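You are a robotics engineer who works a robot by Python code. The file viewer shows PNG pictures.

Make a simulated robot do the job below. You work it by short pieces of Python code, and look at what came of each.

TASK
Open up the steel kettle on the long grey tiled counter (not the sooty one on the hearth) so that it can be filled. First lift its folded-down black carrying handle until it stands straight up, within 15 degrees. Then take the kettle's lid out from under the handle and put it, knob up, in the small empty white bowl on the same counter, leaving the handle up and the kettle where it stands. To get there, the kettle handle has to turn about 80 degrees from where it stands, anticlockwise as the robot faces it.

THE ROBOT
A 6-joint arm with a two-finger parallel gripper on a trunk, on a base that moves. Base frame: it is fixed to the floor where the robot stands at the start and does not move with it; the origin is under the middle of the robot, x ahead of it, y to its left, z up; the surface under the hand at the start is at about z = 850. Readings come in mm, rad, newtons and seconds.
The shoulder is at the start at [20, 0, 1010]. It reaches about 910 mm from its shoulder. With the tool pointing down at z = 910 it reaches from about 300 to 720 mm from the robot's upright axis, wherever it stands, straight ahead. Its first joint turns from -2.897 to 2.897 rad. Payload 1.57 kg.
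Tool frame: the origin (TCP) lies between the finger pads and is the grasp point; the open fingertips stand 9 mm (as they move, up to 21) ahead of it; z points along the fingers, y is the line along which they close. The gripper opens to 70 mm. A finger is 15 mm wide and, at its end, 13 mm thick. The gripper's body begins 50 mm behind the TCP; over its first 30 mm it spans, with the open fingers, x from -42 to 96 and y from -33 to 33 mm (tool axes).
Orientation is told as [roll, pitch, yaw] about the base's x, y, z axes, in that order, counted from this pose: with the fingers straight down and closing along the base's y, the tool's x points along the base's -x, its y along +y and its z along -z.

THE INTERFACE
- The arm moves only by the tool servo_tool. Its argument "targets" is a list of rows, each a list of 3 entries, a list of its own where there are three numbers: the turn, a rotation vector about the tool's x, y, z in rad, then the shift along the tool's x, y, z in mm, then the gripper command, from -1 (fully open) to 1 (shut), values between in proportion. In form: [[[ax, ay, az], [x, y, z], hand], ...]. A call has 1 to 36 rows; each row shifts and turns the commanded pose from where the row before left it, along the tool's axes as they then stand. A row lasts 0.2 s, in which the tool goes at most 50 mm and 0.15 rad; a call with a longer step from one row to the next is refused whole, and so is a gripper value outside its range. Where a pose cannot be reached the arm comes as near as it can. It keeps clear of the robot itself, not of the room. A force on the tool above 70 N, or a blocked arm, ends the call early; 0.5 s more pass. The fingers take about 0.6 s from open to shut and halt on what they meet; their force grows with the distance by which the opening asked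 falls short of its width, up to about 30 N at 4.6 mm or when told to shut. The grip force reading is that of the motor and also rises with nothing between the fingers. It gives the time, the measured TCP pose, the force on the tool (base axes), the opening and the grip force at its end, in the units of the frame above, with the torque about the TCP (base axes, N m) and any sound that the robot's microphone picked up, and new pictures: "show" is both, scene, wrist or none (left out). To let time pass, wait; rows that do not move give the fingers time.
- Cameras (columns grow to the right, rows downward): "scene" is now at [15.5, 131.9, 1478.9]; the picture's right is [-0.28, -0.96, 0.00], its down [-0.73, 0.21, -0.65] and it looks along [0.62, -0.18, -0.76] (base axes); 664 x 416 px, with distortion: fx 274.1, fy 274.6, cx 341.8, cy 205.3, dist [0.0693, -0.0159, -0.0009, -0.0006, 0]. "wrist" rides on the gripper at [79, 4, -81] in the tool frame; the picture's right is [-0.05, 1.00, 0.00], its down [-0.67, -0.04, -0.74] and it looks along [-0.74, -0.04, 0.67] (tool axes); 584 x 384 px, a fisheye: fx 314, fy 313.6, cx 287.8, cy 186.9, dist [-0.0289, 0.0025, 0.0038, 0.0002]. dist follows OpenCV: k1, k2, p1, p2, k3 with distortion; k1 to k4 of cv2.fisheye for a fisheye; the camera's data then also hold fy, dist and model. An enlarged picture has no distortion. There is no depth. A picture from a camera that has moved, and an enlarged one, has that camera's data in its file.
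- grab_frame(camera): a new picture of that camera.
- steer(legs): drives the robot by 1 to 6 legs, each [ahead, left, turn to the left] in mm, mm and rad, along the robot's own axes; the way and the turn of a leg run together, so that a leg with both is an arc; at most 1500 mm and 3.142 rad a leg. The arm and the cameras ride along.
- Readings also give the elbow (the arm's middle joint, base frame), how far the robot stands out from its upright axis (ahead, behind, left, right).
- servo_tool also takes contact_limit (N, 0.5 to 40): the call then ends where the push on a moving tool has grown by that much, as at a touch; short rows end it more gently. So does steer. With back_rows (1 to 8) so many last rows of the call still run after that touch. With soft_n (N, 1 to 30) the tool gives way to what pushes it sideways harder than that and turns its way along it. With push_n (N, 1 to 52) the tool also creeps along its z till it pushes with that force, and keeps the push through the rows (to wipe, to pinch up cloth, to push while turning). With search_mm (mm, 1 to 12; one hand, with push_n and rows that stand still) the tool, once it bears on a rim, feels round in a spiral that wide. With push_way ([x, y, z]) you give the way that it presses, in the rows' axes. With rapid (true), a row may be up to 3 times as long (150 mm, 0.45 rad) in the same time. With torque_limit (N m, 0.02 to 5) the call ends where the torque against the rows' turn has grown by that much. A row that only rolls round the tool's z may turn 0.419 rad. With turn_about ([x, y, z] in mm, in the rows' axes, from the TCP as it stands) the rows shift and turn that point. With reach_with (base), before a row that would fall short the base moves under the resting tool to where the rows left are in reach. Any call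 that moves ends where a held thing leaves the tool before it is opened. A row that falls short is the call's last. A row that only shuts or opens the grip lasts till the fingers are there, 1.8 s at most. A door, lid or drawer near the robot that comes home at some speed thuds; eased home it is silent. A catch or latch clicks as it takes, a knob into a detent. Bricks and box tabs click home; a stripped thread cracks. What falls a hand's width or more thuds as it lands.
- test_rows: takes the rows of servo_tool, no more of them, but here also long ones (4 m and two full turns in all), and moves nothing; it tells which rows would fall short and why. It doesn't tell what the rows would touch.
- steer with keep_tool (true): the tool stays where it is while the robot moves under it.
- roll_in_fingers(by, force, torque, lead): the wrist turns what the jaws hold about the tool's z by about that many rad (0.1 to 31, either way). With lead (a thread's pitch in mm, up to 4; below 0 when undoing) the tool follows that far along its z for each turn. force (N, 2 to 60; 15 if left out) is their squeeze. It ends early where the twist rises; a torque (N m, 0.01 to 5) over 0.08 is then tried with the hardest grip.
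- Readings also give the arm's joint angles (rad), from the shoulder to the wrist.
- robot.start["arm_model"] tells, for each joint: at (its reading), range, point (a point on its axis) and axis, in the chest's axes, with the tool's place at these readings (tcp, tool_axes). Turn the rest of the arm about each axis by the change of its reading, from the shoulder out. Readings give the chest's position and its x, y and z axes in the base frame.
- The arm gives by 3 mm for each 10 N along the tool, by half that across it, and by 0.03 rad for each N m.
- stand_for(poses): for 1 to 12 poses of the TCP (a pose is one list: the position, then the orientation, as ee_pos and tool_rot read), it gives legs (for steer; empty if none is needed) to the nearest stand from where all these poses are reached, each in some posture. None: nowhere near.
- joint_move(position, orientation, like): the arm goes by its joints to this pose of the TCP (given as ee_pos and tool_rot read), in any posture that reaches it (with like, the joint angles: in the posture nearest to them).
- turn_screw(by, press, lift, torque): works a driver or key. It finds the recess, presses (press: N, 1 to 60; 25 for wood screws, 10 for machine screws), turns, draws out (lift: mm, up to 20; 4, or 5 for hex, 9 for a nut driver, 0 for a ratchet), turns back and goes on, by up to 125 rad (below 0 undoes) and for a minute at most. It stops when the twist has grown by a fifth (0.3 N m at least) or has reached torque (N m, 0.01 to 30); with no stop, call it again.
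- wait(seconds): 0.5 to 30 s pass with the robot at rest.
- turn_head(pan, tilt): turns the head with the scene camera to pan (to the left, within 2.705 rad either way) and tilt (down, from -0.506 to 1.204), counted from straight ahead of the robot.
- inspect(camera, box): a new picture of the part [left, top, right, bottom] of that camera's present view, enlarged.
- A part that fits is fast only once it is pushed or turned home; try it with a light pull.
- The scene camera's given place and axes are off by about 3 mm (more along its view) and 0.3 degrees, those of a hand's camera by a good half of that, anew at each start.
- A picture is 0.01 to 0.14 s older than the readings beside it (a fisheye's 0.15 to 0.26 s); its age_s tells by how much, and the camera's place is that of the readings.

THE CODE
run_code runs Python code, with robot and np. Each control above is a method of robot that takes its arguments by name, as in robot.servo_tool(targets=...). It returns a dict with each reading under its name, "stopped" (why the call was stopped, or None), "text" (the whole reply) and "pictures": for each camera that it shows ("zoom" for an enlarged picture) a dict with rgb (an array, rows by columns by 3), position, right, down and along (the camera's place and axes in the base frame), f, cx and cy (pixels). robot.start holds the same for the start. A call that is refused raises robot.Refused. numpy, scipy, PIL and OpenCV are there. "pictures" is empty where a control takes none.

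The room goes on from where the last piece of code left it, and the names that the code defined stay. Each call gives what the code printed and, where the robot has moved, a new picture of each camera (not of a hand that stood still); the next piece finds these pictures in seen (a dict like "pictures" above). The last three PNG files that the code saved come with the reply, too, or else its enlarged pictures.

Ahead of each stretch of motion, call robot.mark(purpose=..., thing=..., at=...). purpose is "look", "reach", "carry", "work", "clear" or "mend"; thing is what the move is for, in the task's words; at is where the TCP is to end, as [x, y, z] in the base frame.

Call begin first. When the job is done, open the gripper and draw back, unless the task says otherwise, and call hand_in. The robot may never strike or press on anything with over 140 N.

Request:
begin()

```text
The code runs in /workdir/runs/start0.
clock: 0.0
ee_pos: [373.8, -294.6, 1161.8]
tool_rot: [0.0, 0.0, 0.0]
ft_force: [0.0, 0.5, -0.3]
moment: [0.0, 0.01, 0.02]
grip_width: 69.6
finger_force: 0.1
joint angles: [0.695, 0.171, 0.0, 1.522, 0.0, 1.45, -0.695]
elbow: [94.2, -62.6, 1358.7]
robot x, y, heading: [-2.9, 1.1, -0.004]
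stands out: [428.0, 325.0, 285.0, 349.0]
chest position: [0.3, 0.1, 1009.9]
chest axes: [[1.0, 0.0, -0.0009], [0.0, 1.0, 0.0003], [0.0009, -0.0003, 1.0]]
head pan, tilt: [-0.283, 0.867]
at 0 s; pictures: scene, wrist
```

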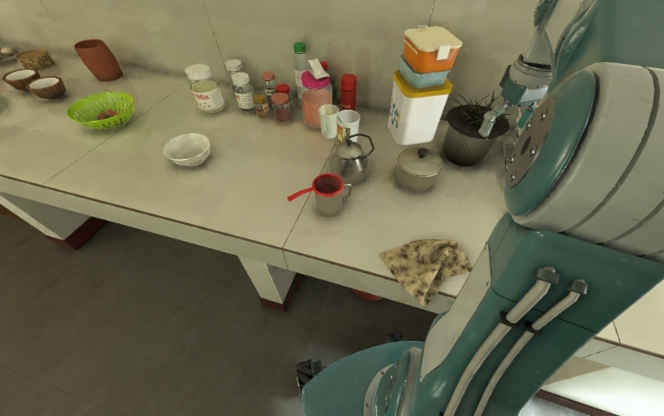

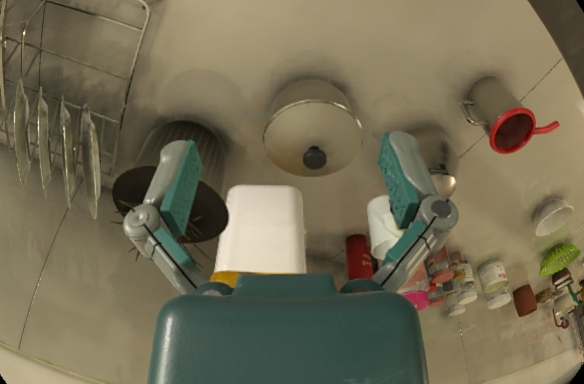

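```python
print(robot.start.keys())
print(robot.start['arm_model'])
s=robot.start['pictures']['scene']
print({k:v for k,v in s.items() if k!='rgb'})
z1=robot.inspect(camera='scene',box=[310,115,400,195])
print({k:v for k,v in z1['pictures']['zoom'].items() if k!='rgb'}, z1['pictures']['zoom']['rgb'].shape)
z2=robot.inspect(camera='scene',box=[145,115,235,185])
z3=robot.inspect(camera='wrist',box=[390,105,490,215])
```

```text
dict_keys(['stopped', 'text', 'clock', 'ee_pos', 'tool_rot', 'ft_force', 'moment', 'grip_width', 'finger_force', 'joint angles', 'elbow', 'robot x, y, heading', 'stands out', 'chest position', 'chest axes', 'head pan, tilt', 'pictures', 'arm_model'])
{'at': [0.69516, 0.17034, 0.0, 1.52105, -0.00017, 1.45002, -0.69516], 'range': [[-2.86234, 2.86234], [-1.46608, 2.05949], [0.0, 0.0], [0.03491, 2.56563], [-2.86234, 2.86234], [-2.00713, 2.00713], [-3.00197, 3.00197]], 'point': [[19.3, 0.2, -166.4], [19.1, 0.3, 1.1], [33.2, -11.5, 108.2], [94.7, -63.0, 351.7], [185.5, -138.7, 375.7], [371.0, -293.5, 346.7], [371.1, -293.5, 276.7]], 'axis': [[0.0009, -0.0003, -1.0], [0.6406, 0.7679, 0.0003], [0.0, 0.0, 0.0], [0.6406, 0.7679, 0.0003], [0.7624, -0.636, -0.1195], [0.6406, 0.7679, 0.0002], [0.0009, -0.0005, -1.0]], 'slides': [False, False, False, False, False, False, False], 'tcp': [371.2, -293.6, 155.6], 'tool_axes': [[-1.0, 0.0, -0.0009], [0.0, 1.0, -0.0005], [0.0009, -0.0005, -1.0]]}
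{'position': array([  15.5,  131.9, 1478.9]), 'right': array([-0.2789, -0.9603,  0.    ]), 'down': array([-0.7326,  0.2127, -0.6466]), 'along': array([ 0.6209, -0.1803, -0.7629]), 'f': 274.1, 'cx': 341.8, 'cy': 205.3, 'fy': 274.6, 'dist': array([ 0.0693, -0.0159, -0.0009, -0.0006,  0.    ]), 'model': 'radial', 'age_s': 0.067}
{'position': array([  15.5,  131.9, 1478.9]), 'right': array([-0.2789, -0.9603,  0.    ]), 'down': array([-0.7326,  0.2127, -0.6466]), 'along': array([ 0.6209, -0.1803, -0.7629]), 'f': 1435.7, 'cx': 263.1, 'cy': 468.4, 'age_s': 0.067} (415, 664, 3)
at 0 s; pictures: 002_zoom.png, 003_zoom.png, 004_zoom.png
```

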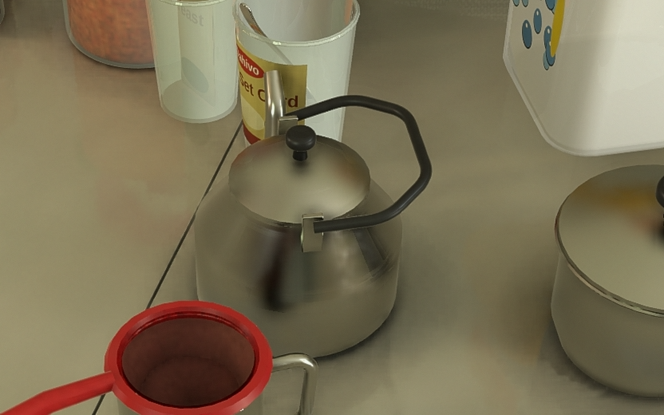

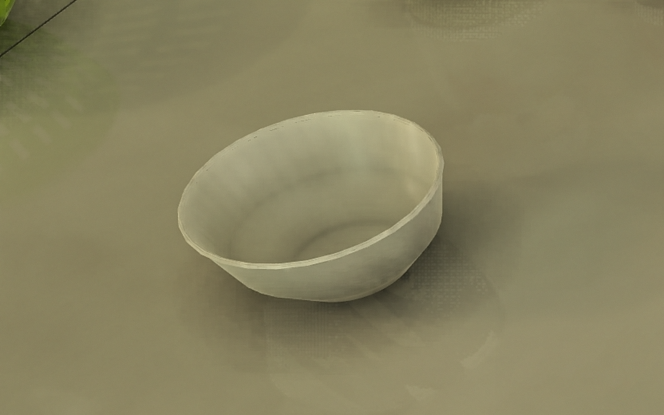

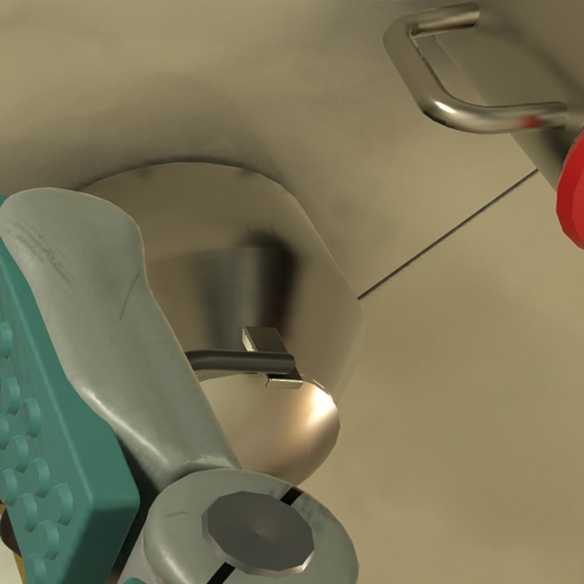

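```python
import cv2
from PIL import Image
from scipy.spatial.transform import Rotation as Rot
np.set_printoptions(precision=3,suppress=True)
def ray(p,u,v):
    if 'dist' in p and p.get('model') is not None:
        K=np.array([[p['f'],0,p['cx']],[0,p.get('fy',p['f']),p['cy']],[0,0,1.]])
        pt=np.array([[[u,v]]],float)
        if 'fish' in p['model']:
            x,y=cv2.fisheye.undistortPoints(pt,K,np.array(p['dist'],float)[:4]).ravel()
        else:
            x,y=cv2.undistortPoints(pt,K,np.array(p['dist'],float)).ravel()
    else:
        x=(u-p['cx'])/p['f'];y=(v-p['cy'])/p.get('fy',p['f'])
    d=x*np.array(p['right'])+y*np.array(p['down'])+np.array(p['along'])
    return np.array(p['position'],float),d/np.linalg.norm(d)
def proj(p,P):
    P=np.atleast_2d(P).astype(float)-np.array(p['position'])
    C=P@np.array([p['right'],p['down'],p['along']]).T
    K=np.array([[p['f'],0,p['cx']],[0,p.get('fy',p['f']),p['cy']],[0,0,1.]])
    if 'dist' in p and p.get('model') is not None:
        if 'fish' in p['model']:
            return cv2.fisheye.projectPoints(C[None],np.zeros(3),np.zeros(3),K,np.array(p['dist'],float)[:4])[0].reshape(-1,2)
        return cv2.projectPoints(C,np.zeros(3),np.zeros(3),K,np.array(p['dist'],float))[0].reshape(-1,2)
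    return (C[:,:2]/C[:,2:])*np.array([K[0,0],K[1,1]])+K[:2,2]
def onz(p,u,v,z):
    o,d=ray(p,u,v);return o+d*(z-o[2])/d[2]
def tri(*obs):
    A=np.zeros((3,3));b=np.zeros(3);R=[]
    for p,u,v in obs:
        o,d=ray(p,u,v);M=np.eye(3)-np.outer(d,d);A+=M;b+=M@o;R.append((o,M))
    X=np.linalg.solve(A,b)
    return X,[round(float(np.linalg.norm(M@(X-o))),2) for o,M in R]
Z1=z1['pictures']['zoom'];Z2=z2['pictures']['zoom'];Z3=z3['pictures']['zoom']
W0=robot.start['pictures']['wrist'];S0=robot.start['pictures']['scene']
print({k:v for k,v in Z3.items() if k!='rgb'});print({k:v for k,v in W0.items() if k!='rgb'})
print('near hinge',tri((Z1,314,227),(Z3,292,364)))
print('pot knob',tri((S0,422,152),(W0,315,158)))
print('bowl',onz(Z2,312,190,900),onz(Z2,320,270,850))
print('knob',onz(Z1,301,137,960),onz(Z1,301,137,980))
z4=robot.inspect(camera='scene',box=[328,127,382,181]);Z4=z4['pictures']['zoom']
print({k:v for k,v in Z4.items() if k!='rgb'})
z5=robot.inspect(camera='scene',box=[270,80,460,230]);Z5=z5['pictures']['zoom']
z6=robot.inspect(camera='wrist',box=[400,40,584,260]);Z6=z6['pictures']['zoom']
```

```text
{'position': array([ 293.1, -289.8, 1243.8]), 'right': array([0.054, 0.999, 0.001]), 'down': array([ 0.666, -0.036,  0.745]), 'along': array([ 0.744, -0.04 , -0.667]), 'f': 1304.6, 'cx': -443.1, 'cy': 430.8, 'age_s': 0.228}
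{'position': array([ 293.1, -289.8, 1243.8]), 'right': array([0.054, 0.999, 0.001]), 'down': array([ 0.666, -0.036,  0.745]), 'along': array([ 0.744, -0.04 , -0.667]), 'f': 314.0, 'cx': 287.8, 'cy': 186.9, 'fy': 313.6, 'dist': array([-0.029,  0.003,  0.004,  0.   ]), 'model': 'fisheye', 'age_s': 0.228}
near hinge (array([605.058, -69.651, 950.095]), [2.61, 2.61])
pot knob (array([ 559.391, -269.924,  963.754]), [3.78, 3.78])
bowl [869.292 412.929 900.   ] [863.735 428.078 850.   ]
knob [677.303 -83.515 960.   ] [651.795 -75.212 980.   ]
{'position': array([  15.5,  131.9, 1478.9]), 'right': array([-0.279, -0.96 ,  0.   ]), 'down': array([-0.733,  0.213, -0.647]), 'along': array([ 0.621, -0.18 , -0.763]), 'f': 2129.0, 'cx': 229.5, 'cy': 603.0, 'age_s': 0.067}
at 0 s; pictures: 005_zoom.png, 006_zoom.png, 007_zoom.png
```

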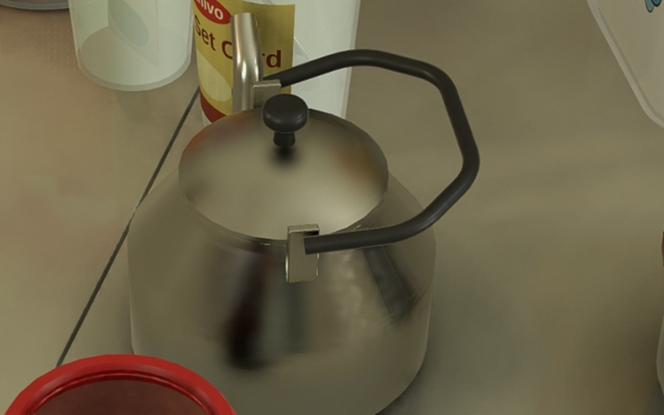

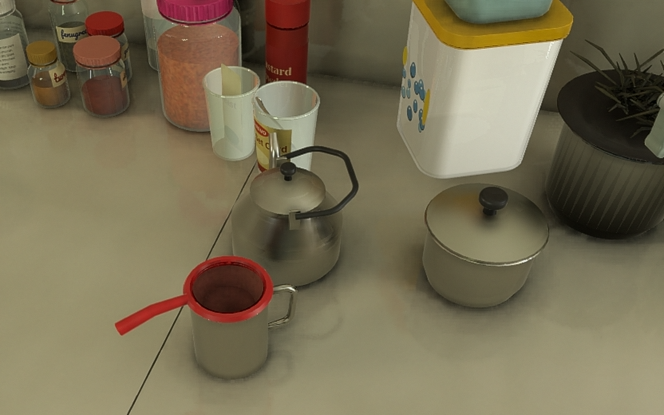

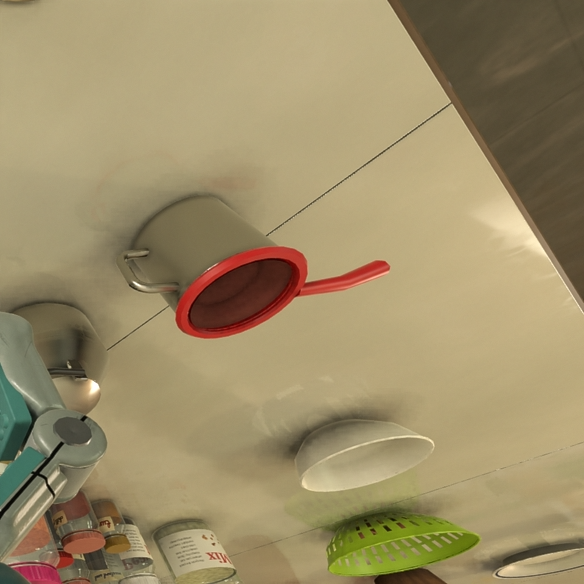

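```python
for n,(u,v) in {'edgeL':(0,177),'edge seam':(283,250),'edgeR':(455,296),'seam far':(330,155),'wall base':(380,110),'wall base L':(160,75),'leg':(275,308)}.items():
    print(n,onz(S0,u,v,850 if n!='leg' else 0))
print('seam/edge',tri((S0,283,249.5),(Z6,452,103)))
print('red handle tip',tri((Z5,120,327),(Z6,388,267)))
print('mug center',tri((Z5,228,288),(Z6,241,291)))
print('bowl ctr',tri((Z2,311,190),(Z6,368,461)))
def ortho(p,z,x0,x1,y0,y1,s):
    xs=np.arange(x1,x0,-s);ys=np.arange(y1,y0,-s)
    X,Y=np.meshgrid(xs,ys,indexing='ij')
    uv=proj(p,np.c_[X.ravel(),Y.ravel(),np.full(X.size,z)]).reshape(X.shape+(2,)).astype(np.float32)
    return cv2.remap(p['rgb'],uv[...,0],uv[...,1],cv2.INTER_CUBIC)
im=ortho(S0,850,0,1200,-700,800,1.5)
for x in range(0,1201,100):
    cv2.line(im,(0,int((1200-x)/1.5)),(1000,int((1200-x)/1.5)),(0,0,255),1);cv2.putText(im,str(x),(0,int((1200-x)/1.5)),0,.4,(255,255,0))
for y in range(-700,801,100):
    cv2.line(im,(int((800-y)/1.5),0),(int((800-y)/1.5),800),(0,0,255),1);cv2.putText(im,str(y),(int((800-y)/1.5),795),0,.4,(255,255,0))
Image.fromarray(im).save('o.png')
```

```text
edgeL [927.329 958.129 850.   ]
edge seam [422.623 174.762 850.   ]
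edgeR [ 189.555 -192.151  850.   ]
seam far [763.247 -41.65  850.   ]
wall base [ 985.628 -317.065  850.   ]
wall base L [1539.444  583.315  850.   ]
leg [631.448 322.822   0.   ]
seam/edge (array([424.122, 174.623, 850.989]), [0.54, 0.54])
red handle tip (array([511.442, 131.085, 939.343]), [3.09, 3.09])
mug center (array([522.984,  23.283, 947.921]), [4.18, 4.18])
bowl ctr (array([846.431, 407.281, 908.566]), [5.83, 5.83])
at 0 s; pictures: o.png
```

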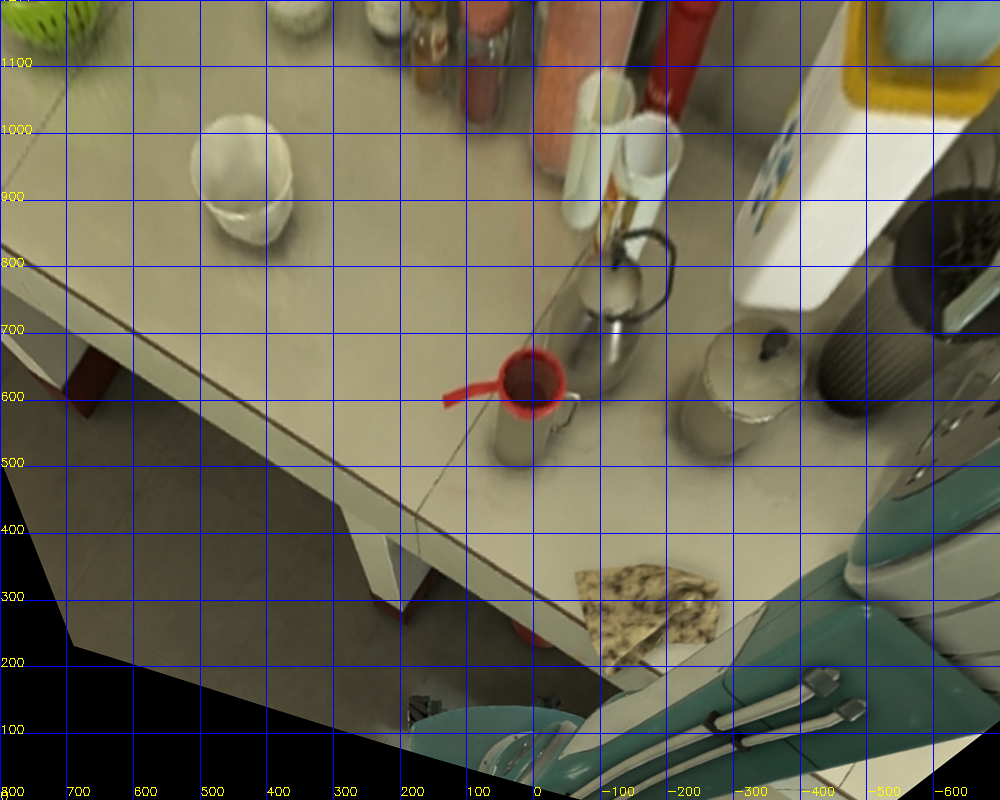

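```python
from scipy.optimize import least_squares
def big(p,box,k,name):
    l,t,r,b=box
    im=cv2.resize(p['rgb'][t:b,l:r],None,fx=k,fy=k,interpolation=cv2.INTER_CUBIC)
    im=(255*(im/255.)**0.7).astype(np.uint8)
    for u in range((l//20+1)*20,r,20):
        x=int((u-l+.5)*k);cv2.line(im,(x,0),(x,8),(255,255,0));cv2.putText(im,str(u),(x-12,20),0,.35,(255,255,0))
    for v in range((t//20+1)*20,b,20):
        y=int((v-t+.5)*k);cv2.line(im,(0,y),(8,y),(255,255,0));cv2.putText(im,str(v),(10,y+4),0,.35,(255,255,0))
        for u in range((l//20+1)*20,r,20):
            cv2.circle(im,(int((u-l+.5)*k),y),1,(0,255,255),-1)
    Image.fromarray(im).save(name)
def hpts(q):
    cx,cy,cz,ph,al,w,h1,w1,h2,w2=q
    a=np.array([np.cos(ph),np.sin(ph),0]);l=np.array([-np.sin(ph),np.cos(ph),0]);r=-l*np.cos(al)+np.array([0,0,1])*np.sin(al)
    C=np.array([cx,cy,cz])
    return np.array([C-a*w,C-a*w1+r*h1,C-a*w2+r*h2,C+a*w2+r*h2,C+a*w1+r*h1,C+a*w])
obs4=np.array([(305,244),(412,231),(473,168),(442,75),(358,55),(266,83)])
def res(q):
    P=hpts(q)
    return np.r_[(proj(Z4,P)-obs4).ravel(),(P[0,2]-950)*5,(q[4]-np.radians(10))*100]
r=least_squares(res,[647,-76,950,-.15,.17,43,40,43,75,20]);print(r.x,r.fun,hpts(r.x))
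q0=r.x
for z in (945,950): print([onz(Z4,u,v,z) for u,v in [(178,168),(388,178),(285,241),(283,106)]])
for z in (970,975,980): print(onz(Z4,285,105,z))
big(Z4,(160,0,500,300),3,'a.png')
AM=robot.start['arm_model']
def fk(j,ret=False):
    R=np.eye(3);t=np.zeros(3);pts=[]
    for i in range(7):
        ax=np.array(AM['axis'][i]);p=np.array(AM['point'][i]);pts.append(R@p+t)
        if np.linalg.norm(ax)<.5: continue
        Ri=Rot.from_rotvec(ax*(j[i]-AM['at'][i])).as_matrix()
        t=t+R@(p-Ri@p);R=R@Ri
    out=(R@np.array(AM['tcp'])+t,R@np.array(AM['tool_axes']).T)
    return out+(np.array(pts),) if ret else out
R0=np.diag([-1.,1,-1])
def rpy2R(rpy): return Rot.from_euler('xyz',rpy).as_matrix()@R0
def R2rpy(R): return Rot.from_matrix(R@R0).as_euler('xyz')
def ik(P,R,j0,chest=(0,0,1009.9)):
    idx=[0,1,3,4,5,6]
    def f(x):
        j=np.zeros(7);j[idx]=x;p,Rr=fk(j)
        return np.r_[p+np.array(chest)-P,200*Rot.from_matrix(Rr@R.T).as_rotvec()]
    r=least_squares(f,np.array(j0)[idx]);j=np.zeros(7);j[idx]=r.x
    return j,np.abs(r.fun).max()
zb=robot.inspect(camera='scene',box=[200,230,480,416])
```

```text
[659.892 -78.018 950.     -0.144   0.175  50.928  39.909  56.435  69.548
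  29.907] [ 0.575  0.324 -0.775 -0.862  0.351  0.54  -0.066  0.744  0.307 -1.392
 -0.392  0.643  0.    -0.002] [[ 609.491  -70.709  950.   ]
 [ 598.401 -108.815  956.929]
 [ 620.466 -141.509  962.076]
 [ 679.66  -150.092  962.076]
 [ 710.102 -125.012  956.929]
 [ 710.292  -85.326  950.   ]]
[array([673.438, -37.829, 945.   ]), array([ 644.213, -115.963,  945.   ]), array([619.097, -65.566, 945.   ]), array([700.295, -89.776, 945.   ])]
[array([667.276, -36.24 , 950.   ]), array([ 638.325, -113.642,  950.   ]), array([613.444, -63.717, 950.   ]), array([693.882, -87.7  , 950.   ])]
[668.622 -80.335 970.   ]
[662.205 -78.249 975.   ]
[655.788 -76.164 980.   ]
at 0 s; pictures: a.png
```

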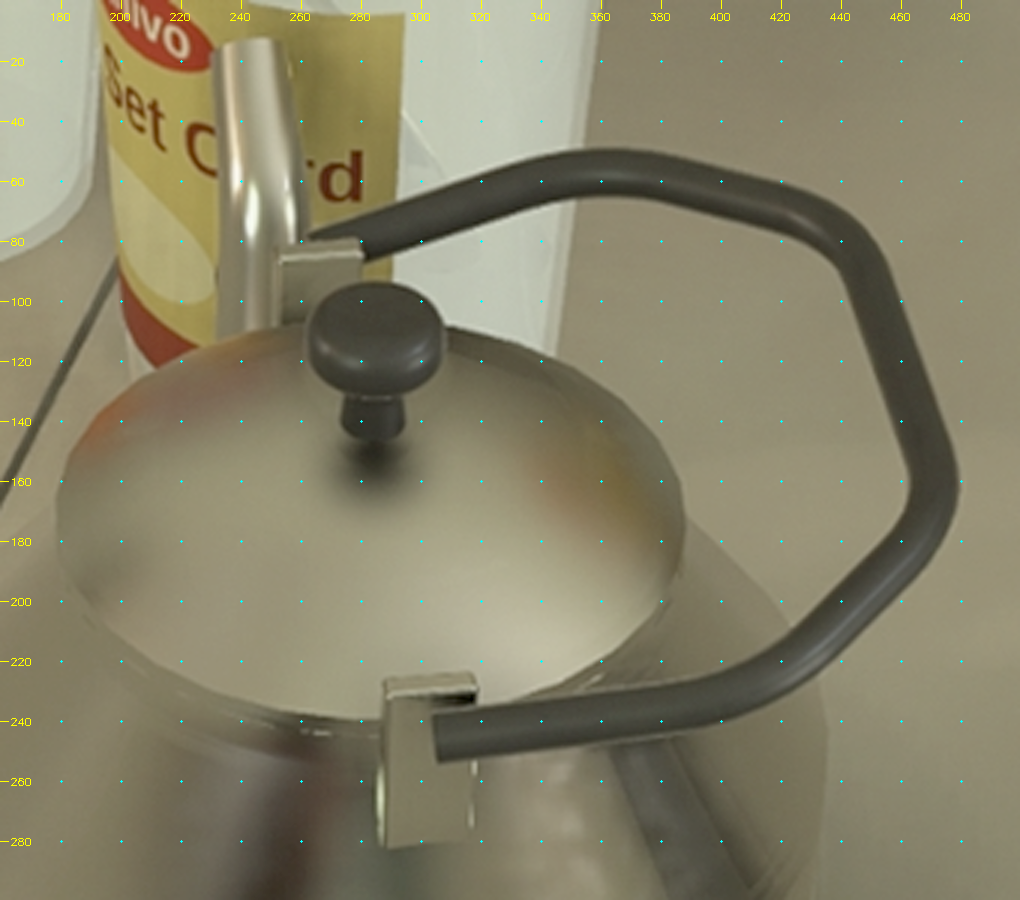

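```python
from scipy.spatial.transform import Slerp
UP=np.array([0,0,1.])
def gcmd(w): return float(np.clip(1-2*w/70,-1,1))
def pose(r): return np.array(r['ee_pos'],float),rpy2R(r['tool_rot'])
def rows_from(P,R,path):
    rows=[]
    for p,r,g in path:
        rows.append([Rot.from_matrix(R.T@r).as_rotvec().tolist(),(R.T@(p-P)).tolist(),g]);P,R=p,r
    return rows
def ease(n):
    t=np.arange(1,n+1)/n;return 0.75*(3*t**2-2*t**3)+0.25*t
def line(P0,Ra,P1,Rb,n,g0,g1,bulge=np.zeros(3)):
    sl=Slerp([0,1],Rot.from_matrix([Ra,Rb]))
    return [(P0+(P1-P0)*s+4*s*(1-s)*np.array(bulge),sl(min(s,1)).as_matrix(),float(g0+(g1-g0)*s)) for s in ease(n)]
def axes(ph): return np.array([np.cos(ph),np.sin(ph),0]),np.array([-np.sin(ph),np.cos(ph),0])
def Rh(ph,lean):  # lean>0: hand to the left of its tips
    a,l=axes(ph);z=-UP*np.cos(lean)-l*np.sin(lean);x=-a
    return np.array([x,np.cross(z,x),z]).T
ph=q0[3];bar=hpts(q0)[2:4].mean(0)
Rg=Rh(ph,np.radians(-38));Ppre=bar-Rg[:,2]*70
last=robot.start
P,R=pose(last)
path=line(P,R,Ppre,Rg,12,-1,gcmd(32),bulge=(0,0,20))
rows=rows_from(P,R,path)
print(robot.test_rows(targets=rows)['text'])
print(ik(Ppre,Rg,last['joint angles']))
robot.mark(purpose='reach',thing='kettle handle',at=Ppre.tolist())
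last=robot.servo_tool(targets=rows);print(last['text'],Ppre,R2rpy(Rg))
cmd=(Ppre,Rg)
```

```text
every row is in reach
(array([ 0.465,  0.973,  0.   ,  0.748,  0.626,  1.645, -0.345]), np.float64(3.410605131648481e-13))
clock: 3.5
ee_pos: [643.0, -187.5, 1019.3]
tool_rot: [0.665, 0.002, -0.146]
ft_force: [0.5, 0.5, -0.5]
moment: [0.0, 0.0, 0.02]
grip_width: 32.5
finger_force: 0.1
joint angles: [0.466, 0.948, 0.0, 0.777, 0.627, 1.642, -0.349]
elbow: [301.0, -141.3, 1188.7]
joints allow a turn about the tool's z of: [3.316, -2.618]
robot x, y, heading: [-2.9, 1.1, -0.004]
stands out: [685.0, 324.0, 285.0, 370.0]
chest position: [1.7, 0.3, 1008.2]
chest axes: [[1.0, 0.0, -0.0017], [0.0, 1.0, 0.0005], [0.0017, -0.0005, 1.0]]
head pan, tilt: [-0.283, 0.867] [ 643.879 -188.451 1017.236] [ 0.663  0.    -0.144]
at 4 s; pictures: scene, wrist
```

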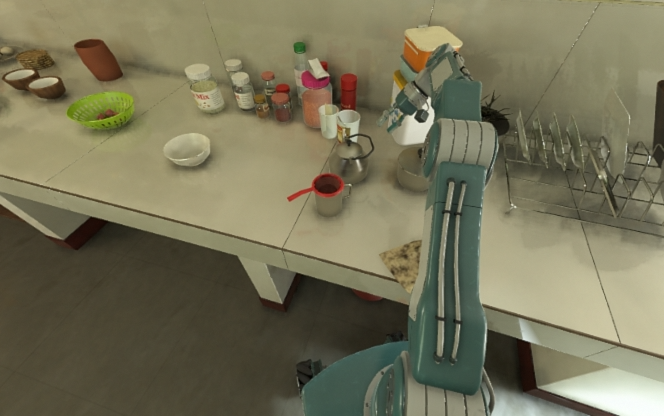

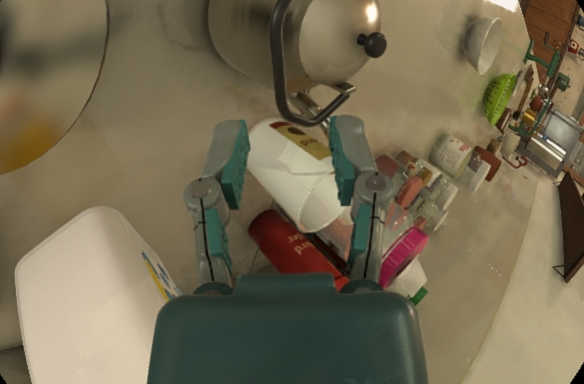

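```python
W1=seen['wrist'];S1=seen['scene']
Z7=robot.inspect(camera='wrist',box=[255,0,400,140])['pictures']['zoom']
Z8=robot.inspect(camera='scene',box=[328,127,382,181])['pictures']['zoom']
Z9=robot.inspect(camera='wrist',box=[450,5,520,85])['pictures']['zoom']
print(Z7['rgb'].shape,proj(Z7,hpts(q0)),proj(Z8,hpts(q0)))
big(Z7,(0,0,Z7['rgb'].shape[1],Z7['rgb'].shape[0]),2,'a.png');big(Z8,(160,0,500,300),3,'b.png');Image.fromarray(Z9['rgb']).save('c.png')
```

```text
(584, 584, 3) [[ 392.409 -112.34 ]
 [ 235.468 -110.318]
 [ 100.3    174.033]
 [ 125.902  525.95 ]
 [ 224.669  560.677]
 [ 332.492  455.924]] [[305.862 244.707]
 [411.643 230.513]
 [473.841 168.788]
 [442.374  75.773]
 [358.641  53.569]
 [265.833  83.651]]
at 4 s; pictures: a.png, b.png, c.png
```

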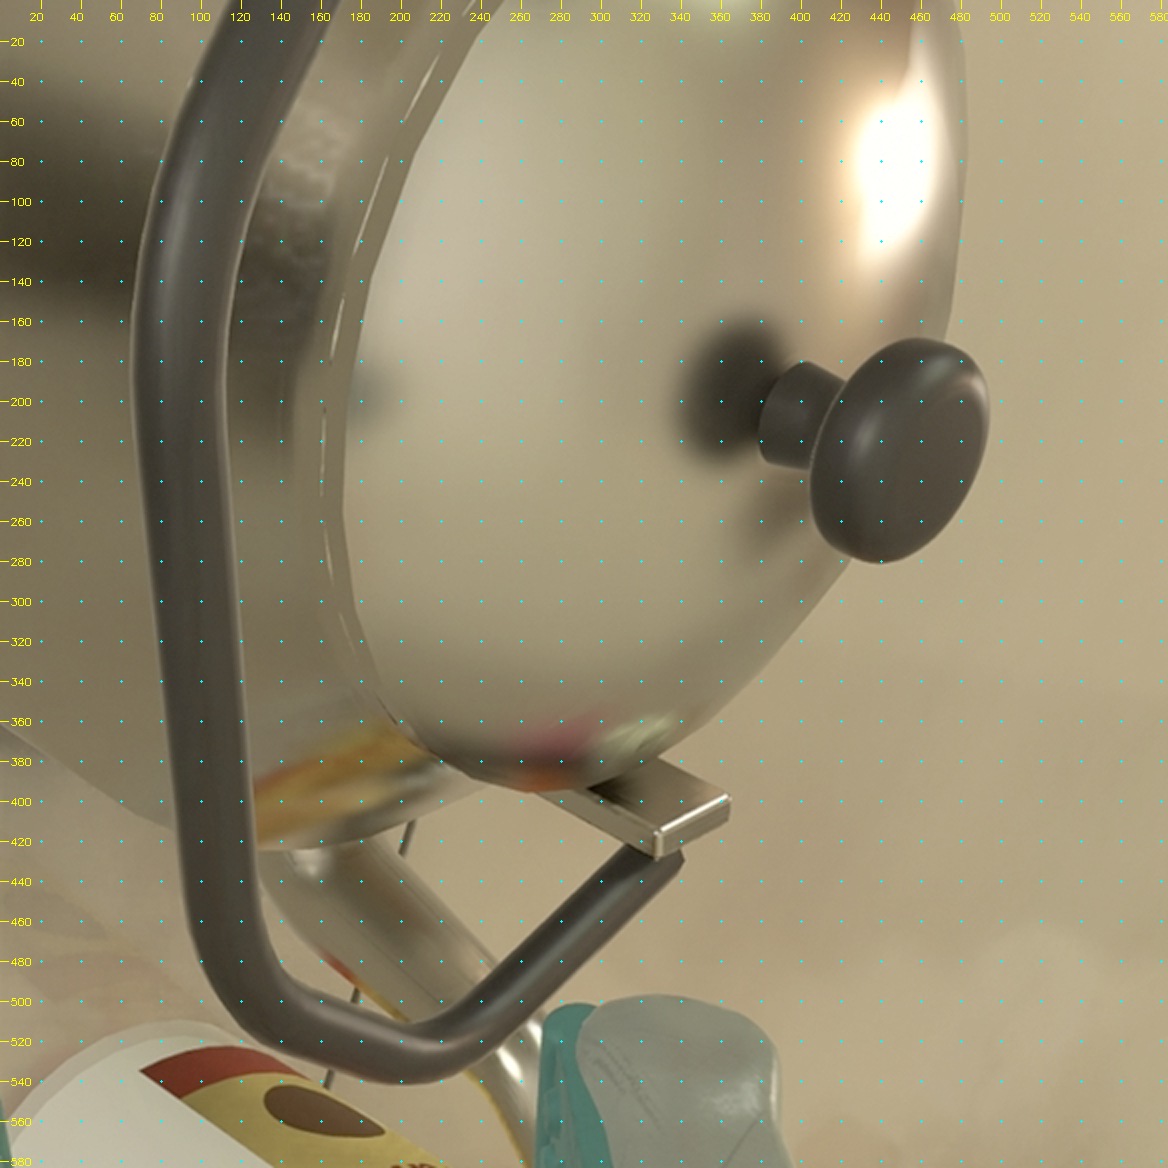

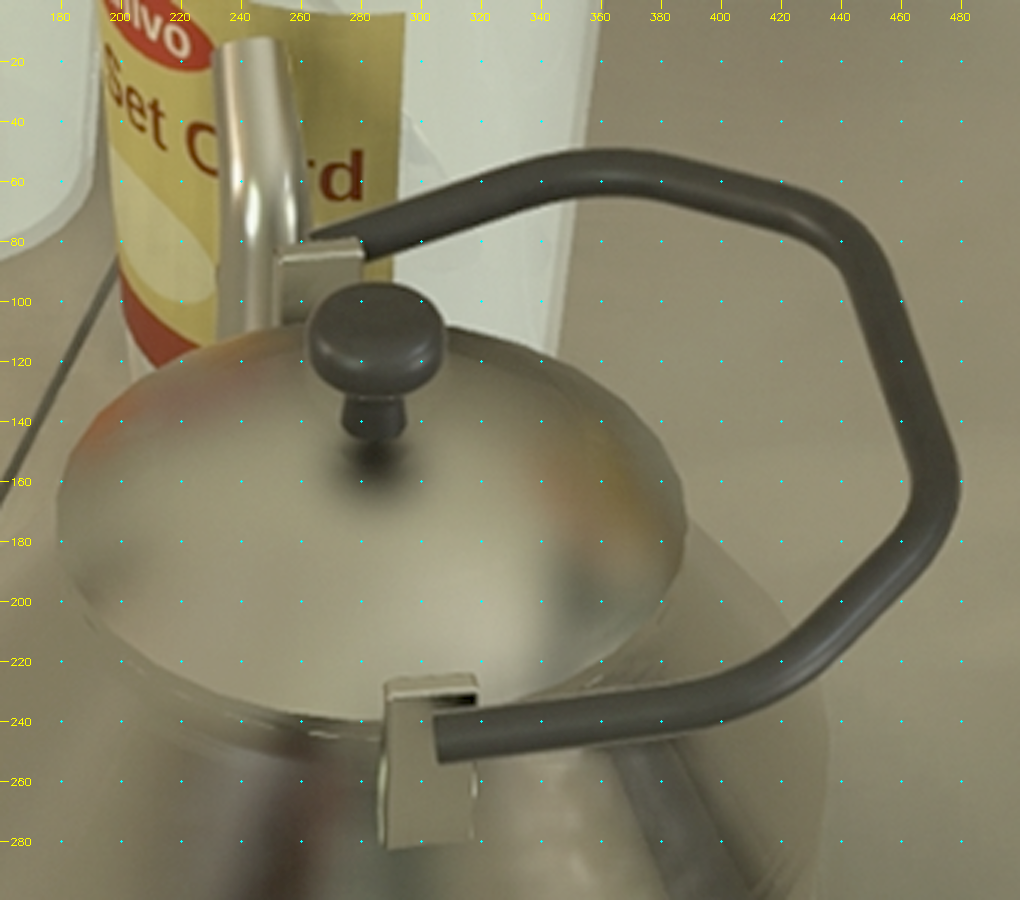

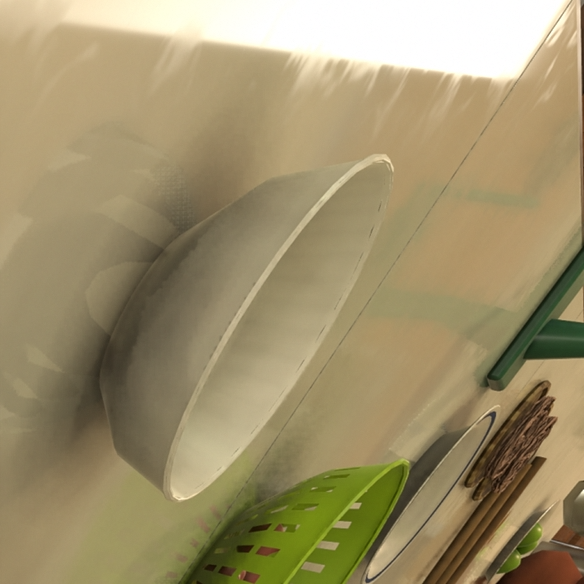

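```python
print('knob',tri((Z8,285,112),(Z7,449,224)))
print('stem base',tri((Z8,284,140),(Z7,395,205)))
print('lugL',tri((Z8,253,85),(Z7,363,397)));print('lugR',tri((Z8,280,83),(Z7,329,416)))
print('far end',tri((Z8,264,84),(Z7,331,422)))
print('bend',tri((Z8,442,75),(Z7,114,497)),tri((Z8,358,55),(Z7,220,530)),tri((Z8,473,168),(Z7,86,130)))
def shifted(p,d):
    q=dict(p);q['position']=p['position']+d;return q
obs7=np.array([(86,130),(114,497),(220,531),(331,422)])
def res(x):
    q=x[:10];d=x[10:13];kz=x[13];P=hpts(q);K=np.array([q[0],q[1],kz])
    S=shifted(Z8,d)
    return np.r_[(proj(S,P)-obs4).ravel()/1.5,(proj(Z7,P[2:])-obs7).ravel()/np.array([3,12,4,6,5,4,3,3]),(proj(S,K)-(285,112)).ravel(),(proj(Z7,K)-(449,224)).ravel()/2,(proj(Z3,P[0])-(294,364)).ravel()/8,d/3.5]
r=least_squares(res,np.r_[q0,0,0,0,972]);print(r.x,r.fun,hpts(r.x[:10]),np.degrees(r.x[3:5]))
q1=r.x[:10];dS=r.x[10:13];kz=r.x[13]
# finger centre line as seen by the hand camera
P,R=pose(last)
print(proj(W1,[P+R@np.array([0,s*16.2,z]) for z in (0,19) for s in (-1,1)]))
Z10=robot.inspect(camera='wrist',box=[190,90,390,230])['pictures']['zoom']
im=Z10['rgb'].copy()
for s in (-1,1):
    for x in (-7.5,7.5):
        for z in (-20,-10,0,10,20):
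            u,v=proj(Z10,P+R@np.array([x,s*16.25,z]))[0];cv2.circle(im,(int(u+.5),int(v+.5)),2,(255,0,0) if x>0 else (255,255,0),-1)
Image.fromarray(cv2.resize(im,None,fx=2,fy=2)).save('a.png')
```

```text
knob (array([655.229, -77.077, 973.756]), [2.85, 2.85])
stem base (array([655.213, -76.961, 960.879]), [2.61, 2.61])
lugL (array([699.593, -77.554, 954.655]), [3.16, 3.16])
lugR (array([697.94 , -88.424, 954.835]), [2.95, 2.95])
far end (array([704.359, -83.663, 950.706]), [3.05, 3.05])
bend (array([ 675.617, -149.543,  962.243]), [2.74, 2.74]) (array([ 704.637, -123.639,  957.206]), [2.56, 2.56]) (array([ 616.285, -141.114,  963.117]), [2.54, 2.54])
[653.737 -76.999 947.949  -0.14    0.17   50.121  39.946  56.029  69.645
  29.776  -3.635  -0.196  -4.278 971.257] [ 0.055 -0.337 -0.277 -0.655  0.698  0.407  0.053  0.475 -0.128 -0.825
 -0.861  0.951 -0.029 -0.54   0.57  -0.825 -0.196  0.012 -0.42   0.891
  0.309  0.187  0.177 -0.01  -0.466  0.165 -1.038 -0.056 -1.222] [[ 604.11   -69.981  947.949]
 [ 592.748 -108.136  954.71 ]
 [ 614.645 -140.794  959.737]
 [ 673.609 -149.132  959.737]
 [ 703.702 -123.826  954.71 ]
 [ 703.364  -84.016  947.949]] [-8.048  9.744]
[[242.326 171.076]
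 [329.777 167.761]
 [247.034 138.699]
 [325.288 135.439]]
at 4 s; pictures: a.png
```

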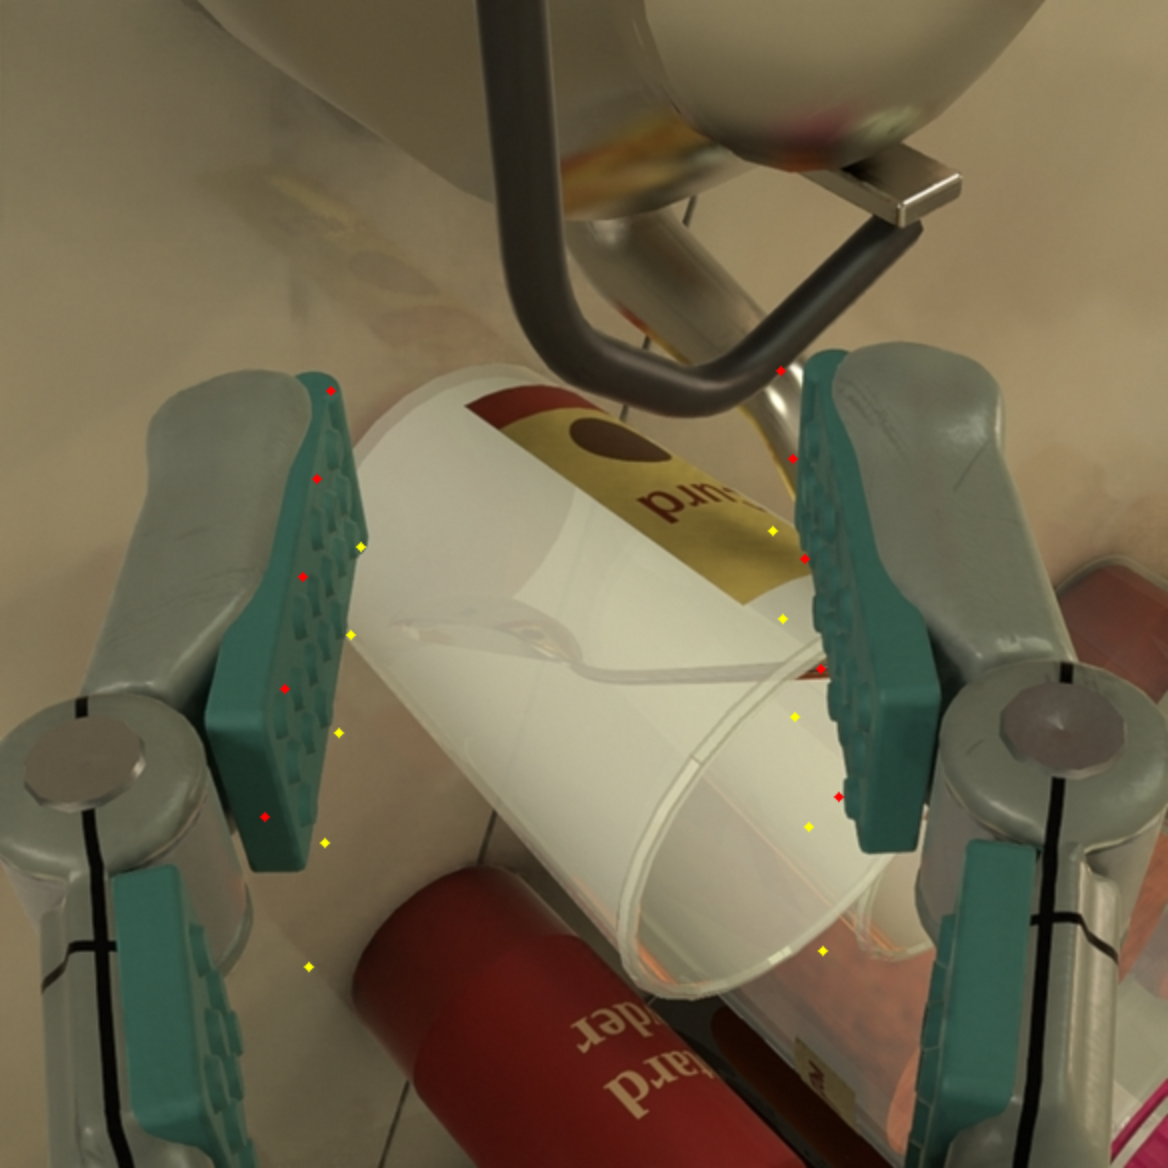

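```python
C=np.array([654,-77.7,948.]);ph=q1[3];RAD=69.6;a_,l_=axes(ph)
def barat(al): return C+RAD*(-l_*np.cos(al)+UP*np.sin(al))
al0=q1[4];Rg=Rh(ph,np.radians(-38));Pg=barat(al0)-7*Rg[:,2]
P,R=pose(last)
path=line(P,R,Pg,Rg,7,gcmd(32),gcmd(32))+[(Pg,Rg,gcmd(9))]
robot.mark(purpose='reach',thing='kettle handle',at=Pg.tolist())
last=robot.servo_tool(targets=rows_from(P,R,path));print(last['text'],Pg,R2rpy(Rg))
Z11=robot.inspect(camera='wrist',box=[210,60,410,230])['pictures']['zoom']
Z12=robot.inspect(camera='scene',box=[328,117,398,181])['pictures']['zoom']
```

```text
clock: 5.8
ee_pos: [643.9, -149.6, 966.4]
tool_rot: [0.664, 0.0, -0.136]
ft_force: [0.0, -1.2, 0.7]
moment: [0.0, -0.02, 0.01]
grip_width: 8.7
finger_force: 0.0
joint angles: [0.414, 0.922, 0.0, 0.981, 0.639, 1.475, -0.419]
elbow: [304.5, -125.4, 1199.2]
joints allow a turn about the tool's z of: [3.316, -2.443]
robot x, y, heading: [-2.9, 1.1, -0.004]
stands out: [688.0, 324.0, 285.0, 333.0]
chest position: [1.7, 0.4, 1008.2]
chest axes: [[1.0, 0.0, -0.0017], [0.0, 1.0, 0.0003], [0.0017, -0.0003, 1.0]]
head pan, tilt: [-0.283, 0.867] [ 643.792 -149.887  965.296] [ 0.663  0.    -0.14 ]
at 6 s; pictures: scene, wrist, 017_zoom.png, 018_zoom.png
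```

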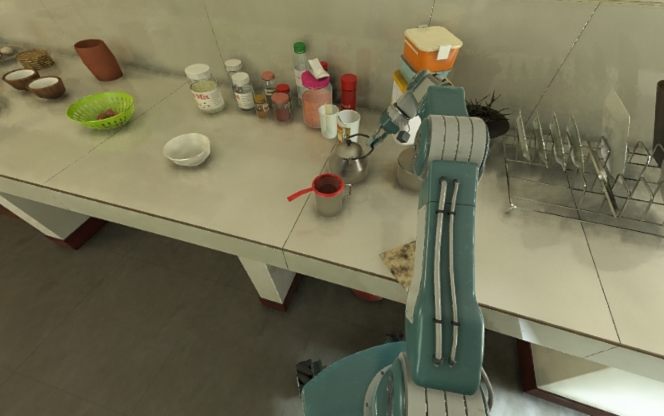

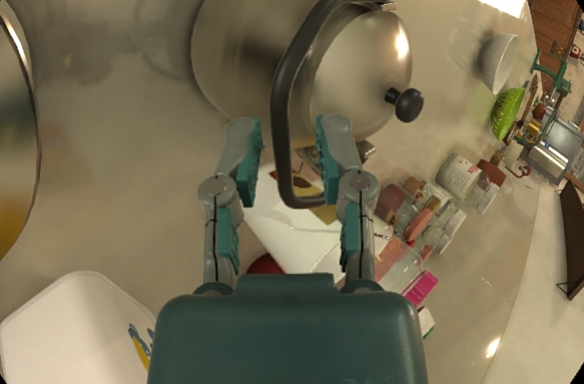

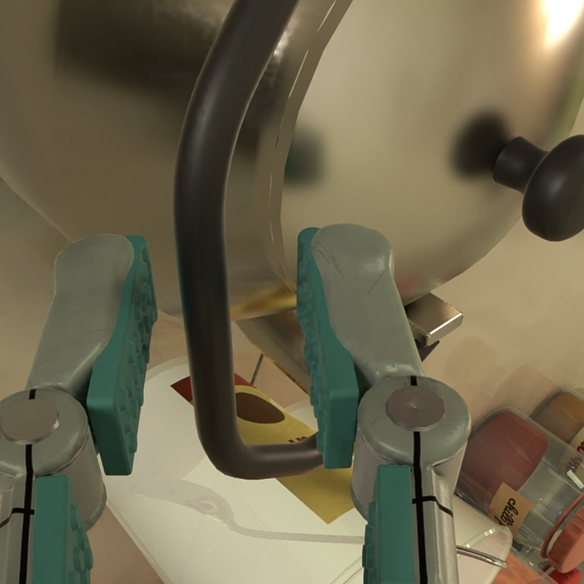

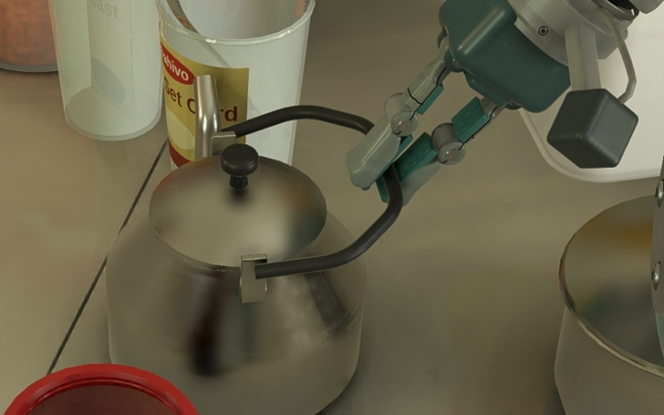

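```python
W2=seen['wrist']
Z13=robot.inspect(camera='wrist',box=[300,0,450,170])['pictures']['zoom']
big(Z13,(0,0,584,584),2,'a.png')
print(proj(Z13,[[q1[0],q1[1],kz]]),proj(Z13,hpts(q1)),proj(Z11,hpts(q1)))
```

```text
[[355.099 398.714]] [[311.142  21.433]
 [150.046  34.324]
 [-13.204 356.229]
 [  9.455 668.896]
 [106.505 663.327]
 [211.603 546.136]] [[ 535.302 -199.212]
 [ 370.657 -186.038]
 [ 203.811  142.959]
 [ 226.969  462.515]
 [ 326.157  456.823]
 [ 433.571  337.05 ]]
at 6 s; pictures: a.png
```

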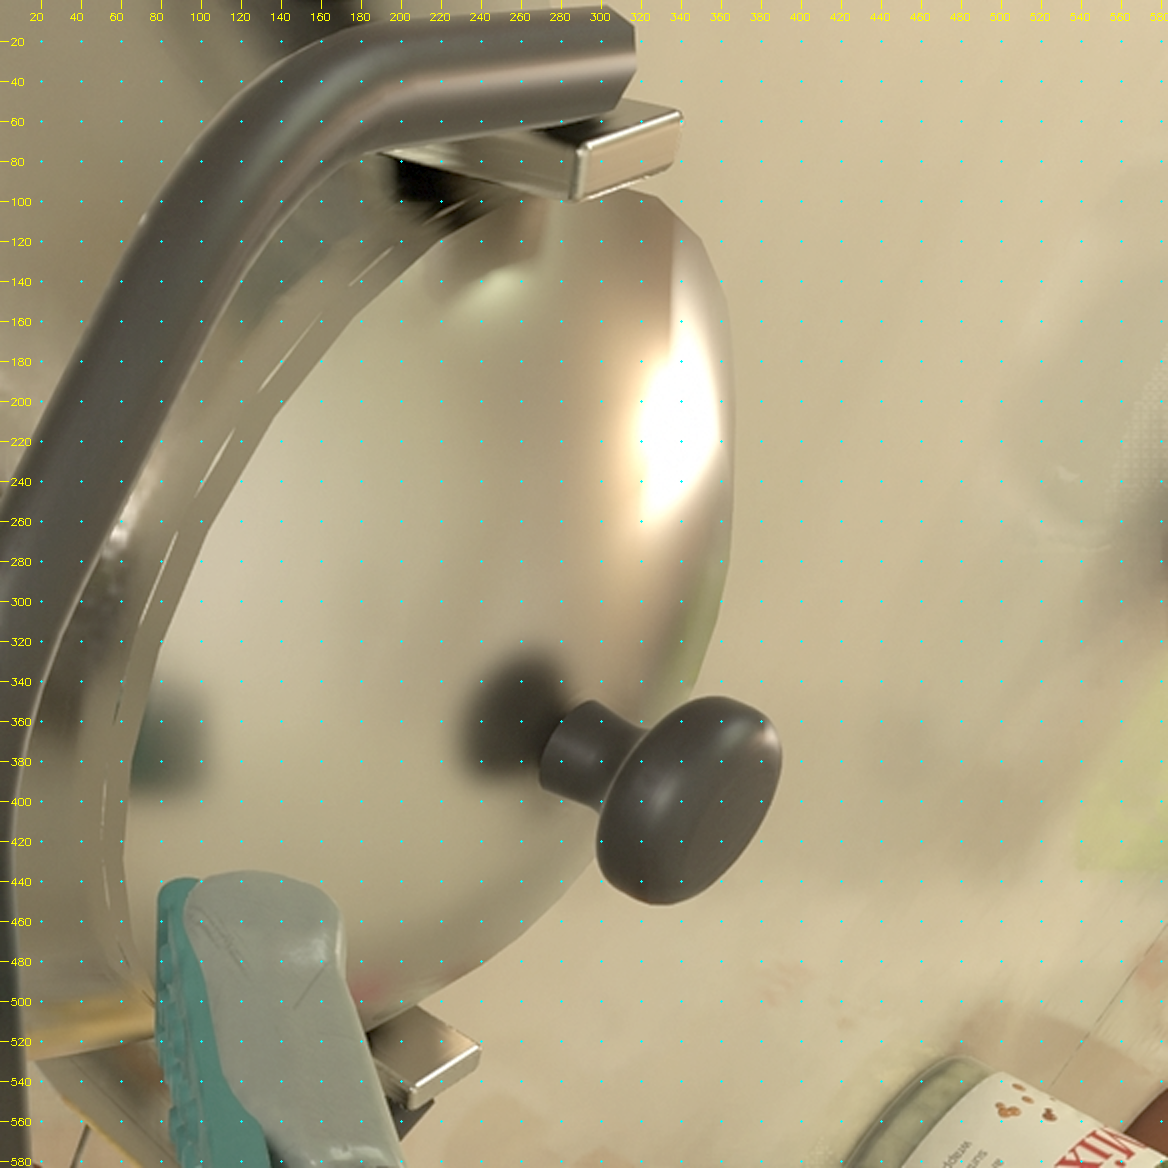

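```python
print('knob',tri((Z13,344,399),(Z7,449,224)))
print('lugL',tri((Z13,238,523),(Z7,363,397)));print('lugR',tri((Z13,207,544),(Z7,329,416)))
def res(x):
    q=x[:10];d=x[10:13];kz=x[13];P=hpts(q);K=np.array([q[0],q[1],kz])
    S=shifted(Z8,d)
    return np.r_[(proj(S,P)-obs4).ravel()/1.5,(proj(Z7,P[2:])-obs7).ravel()/np.array([3,12,4,6,5,4,3,3]),(proj(S,K)-(285,112)).ravel(),(proj(Z7,K)-(449,224)).ravel()/2,(proj(Z3,P[0])-(294,364)).ravel()/8,
      (proj(Z13,K)-(344,399)).ravel()/2,(proj(Z13,P[0])-(303,29)).ravel()/4,(proj(Z11,P[2:4])-[(198,150),(220,462)]).ravel()/np.array([3,12,4,6]),d/3.5]
r=least_squares(res,np.r_[q1,0,0,0,972]);print(r.x,r.fun,hpts(r.x[:10]),np.degrees(r.x[3:5]))
q2=r.x[:10];dS=r.x[10:13];kz=r.x[13]
P,R=pose(last);print('bar in tool',R.T@(hpts(q2)[2:4].mean(0)-P))
```

```text
knob (array([656.009, -74.744, 968.576]), [0.74, 0.74])
lugL (array([700.178, -76.111, 949.554]), [0.76, 0.76])
lugR (array([698.96 , -86.689, 949.592]), [0.63, 0.63])
[655.173 -75.876 946.168  -0.139   0.167  50.132  40.094  56.225  70.051
  29.907  -4.079   1.469  -4.618 969.355] [ 0.054 -0.625 -0.148 -0.655  1.035  0.45   0.181  0.455 -0.337 -0.853
 -1.073  0.975 -0.954 -0.1    0.084 -0.761 -0.506 -0.128 -1.009  0.77
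  0.132  0.399 -2.174  1.056 -0.514  0.044  2.24  -0.589  0.348 -0.11
  0.696 -0.505  1.14  -0.556 -1.166  0.42  -1.319] [[ 605.523  -68.942  946.168]
 [ 594.02  -107.259  952.814]
 [ 615.999 -140.157  957.779]
 [ 675.238 -148.43   957.779]
 [ 705.389 -122.811  952.814]
 [ 704.823  -82.809  946.168]] [-7.95   9.541]
bar in tool [-0.983 -0.989 10.173]
at 6 s; pictures: none, as the robot has not moved
```

```python
C=np.array([655,-76.4,945.8]);ph=q2[3];a_,l_=axes(ph);RAD=70.
Ps,Rs=pose(last)
def arc(th):
    Q=Rot.from_rotvec(-a_*th).as_matrix();return C+Q@(Ps-C),Q@Rs,gcmd(9)
full=[arc(t) for t in np.radians(82)*ease(18)]
print(robot.test_rows(targets=rows_from(Ps,Rs,full))['text'])
robot.mark(purpose='work',thing='kettle handle',at=full[-1][0].tolist())
path=[arc(t) for t in np.radians([2,6,11,16,21,26,30])]
last=robot.servo_tool(targets=rows_from(Ps,Rs,path),contact_limit=8);print(last['text'],path[-1][0])
Z14=robot.inspect(camera='scene',box=[328,117,398,181])['pictures']['zoom']
```

```text
every row is in reach
clock: 8.0
ee_pos: [645.5, -129.0, 999.3]
tool_rot: [0.136, 0.002, -0.136]
ft_force: [-0.6, -0.2, 0.7]
moment: [-0.03, 0.01, 0.0]
grip_width: 8.7
finger_force: 0.5
joint angles: [0.244, 0.785, 0.0, 1.026, 0.138, 1.346, -0.141]
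elbow: [294.0, -69.1, 1240.0]
joints allow a turn about the tool's z of: [3.142, -2.793]
robot x, y, heading: [-2.9, 1.1, -0.004]
stands out: [692.0, 324.0, 285.0, 285.0]
chest position: [1.6, 0.7, 1008.2]
chest axes: [[1.0, -0.0001, -0.0017], [0.0001, 1.0, 0.0], [0.0017, 0.0, 1.0]]
head pan, tilt: [-0.283, 0.867] [ 646.696 -129.576 1000.656]
at 8 s; pictures: scene, wrist, 023_zoom.png
```

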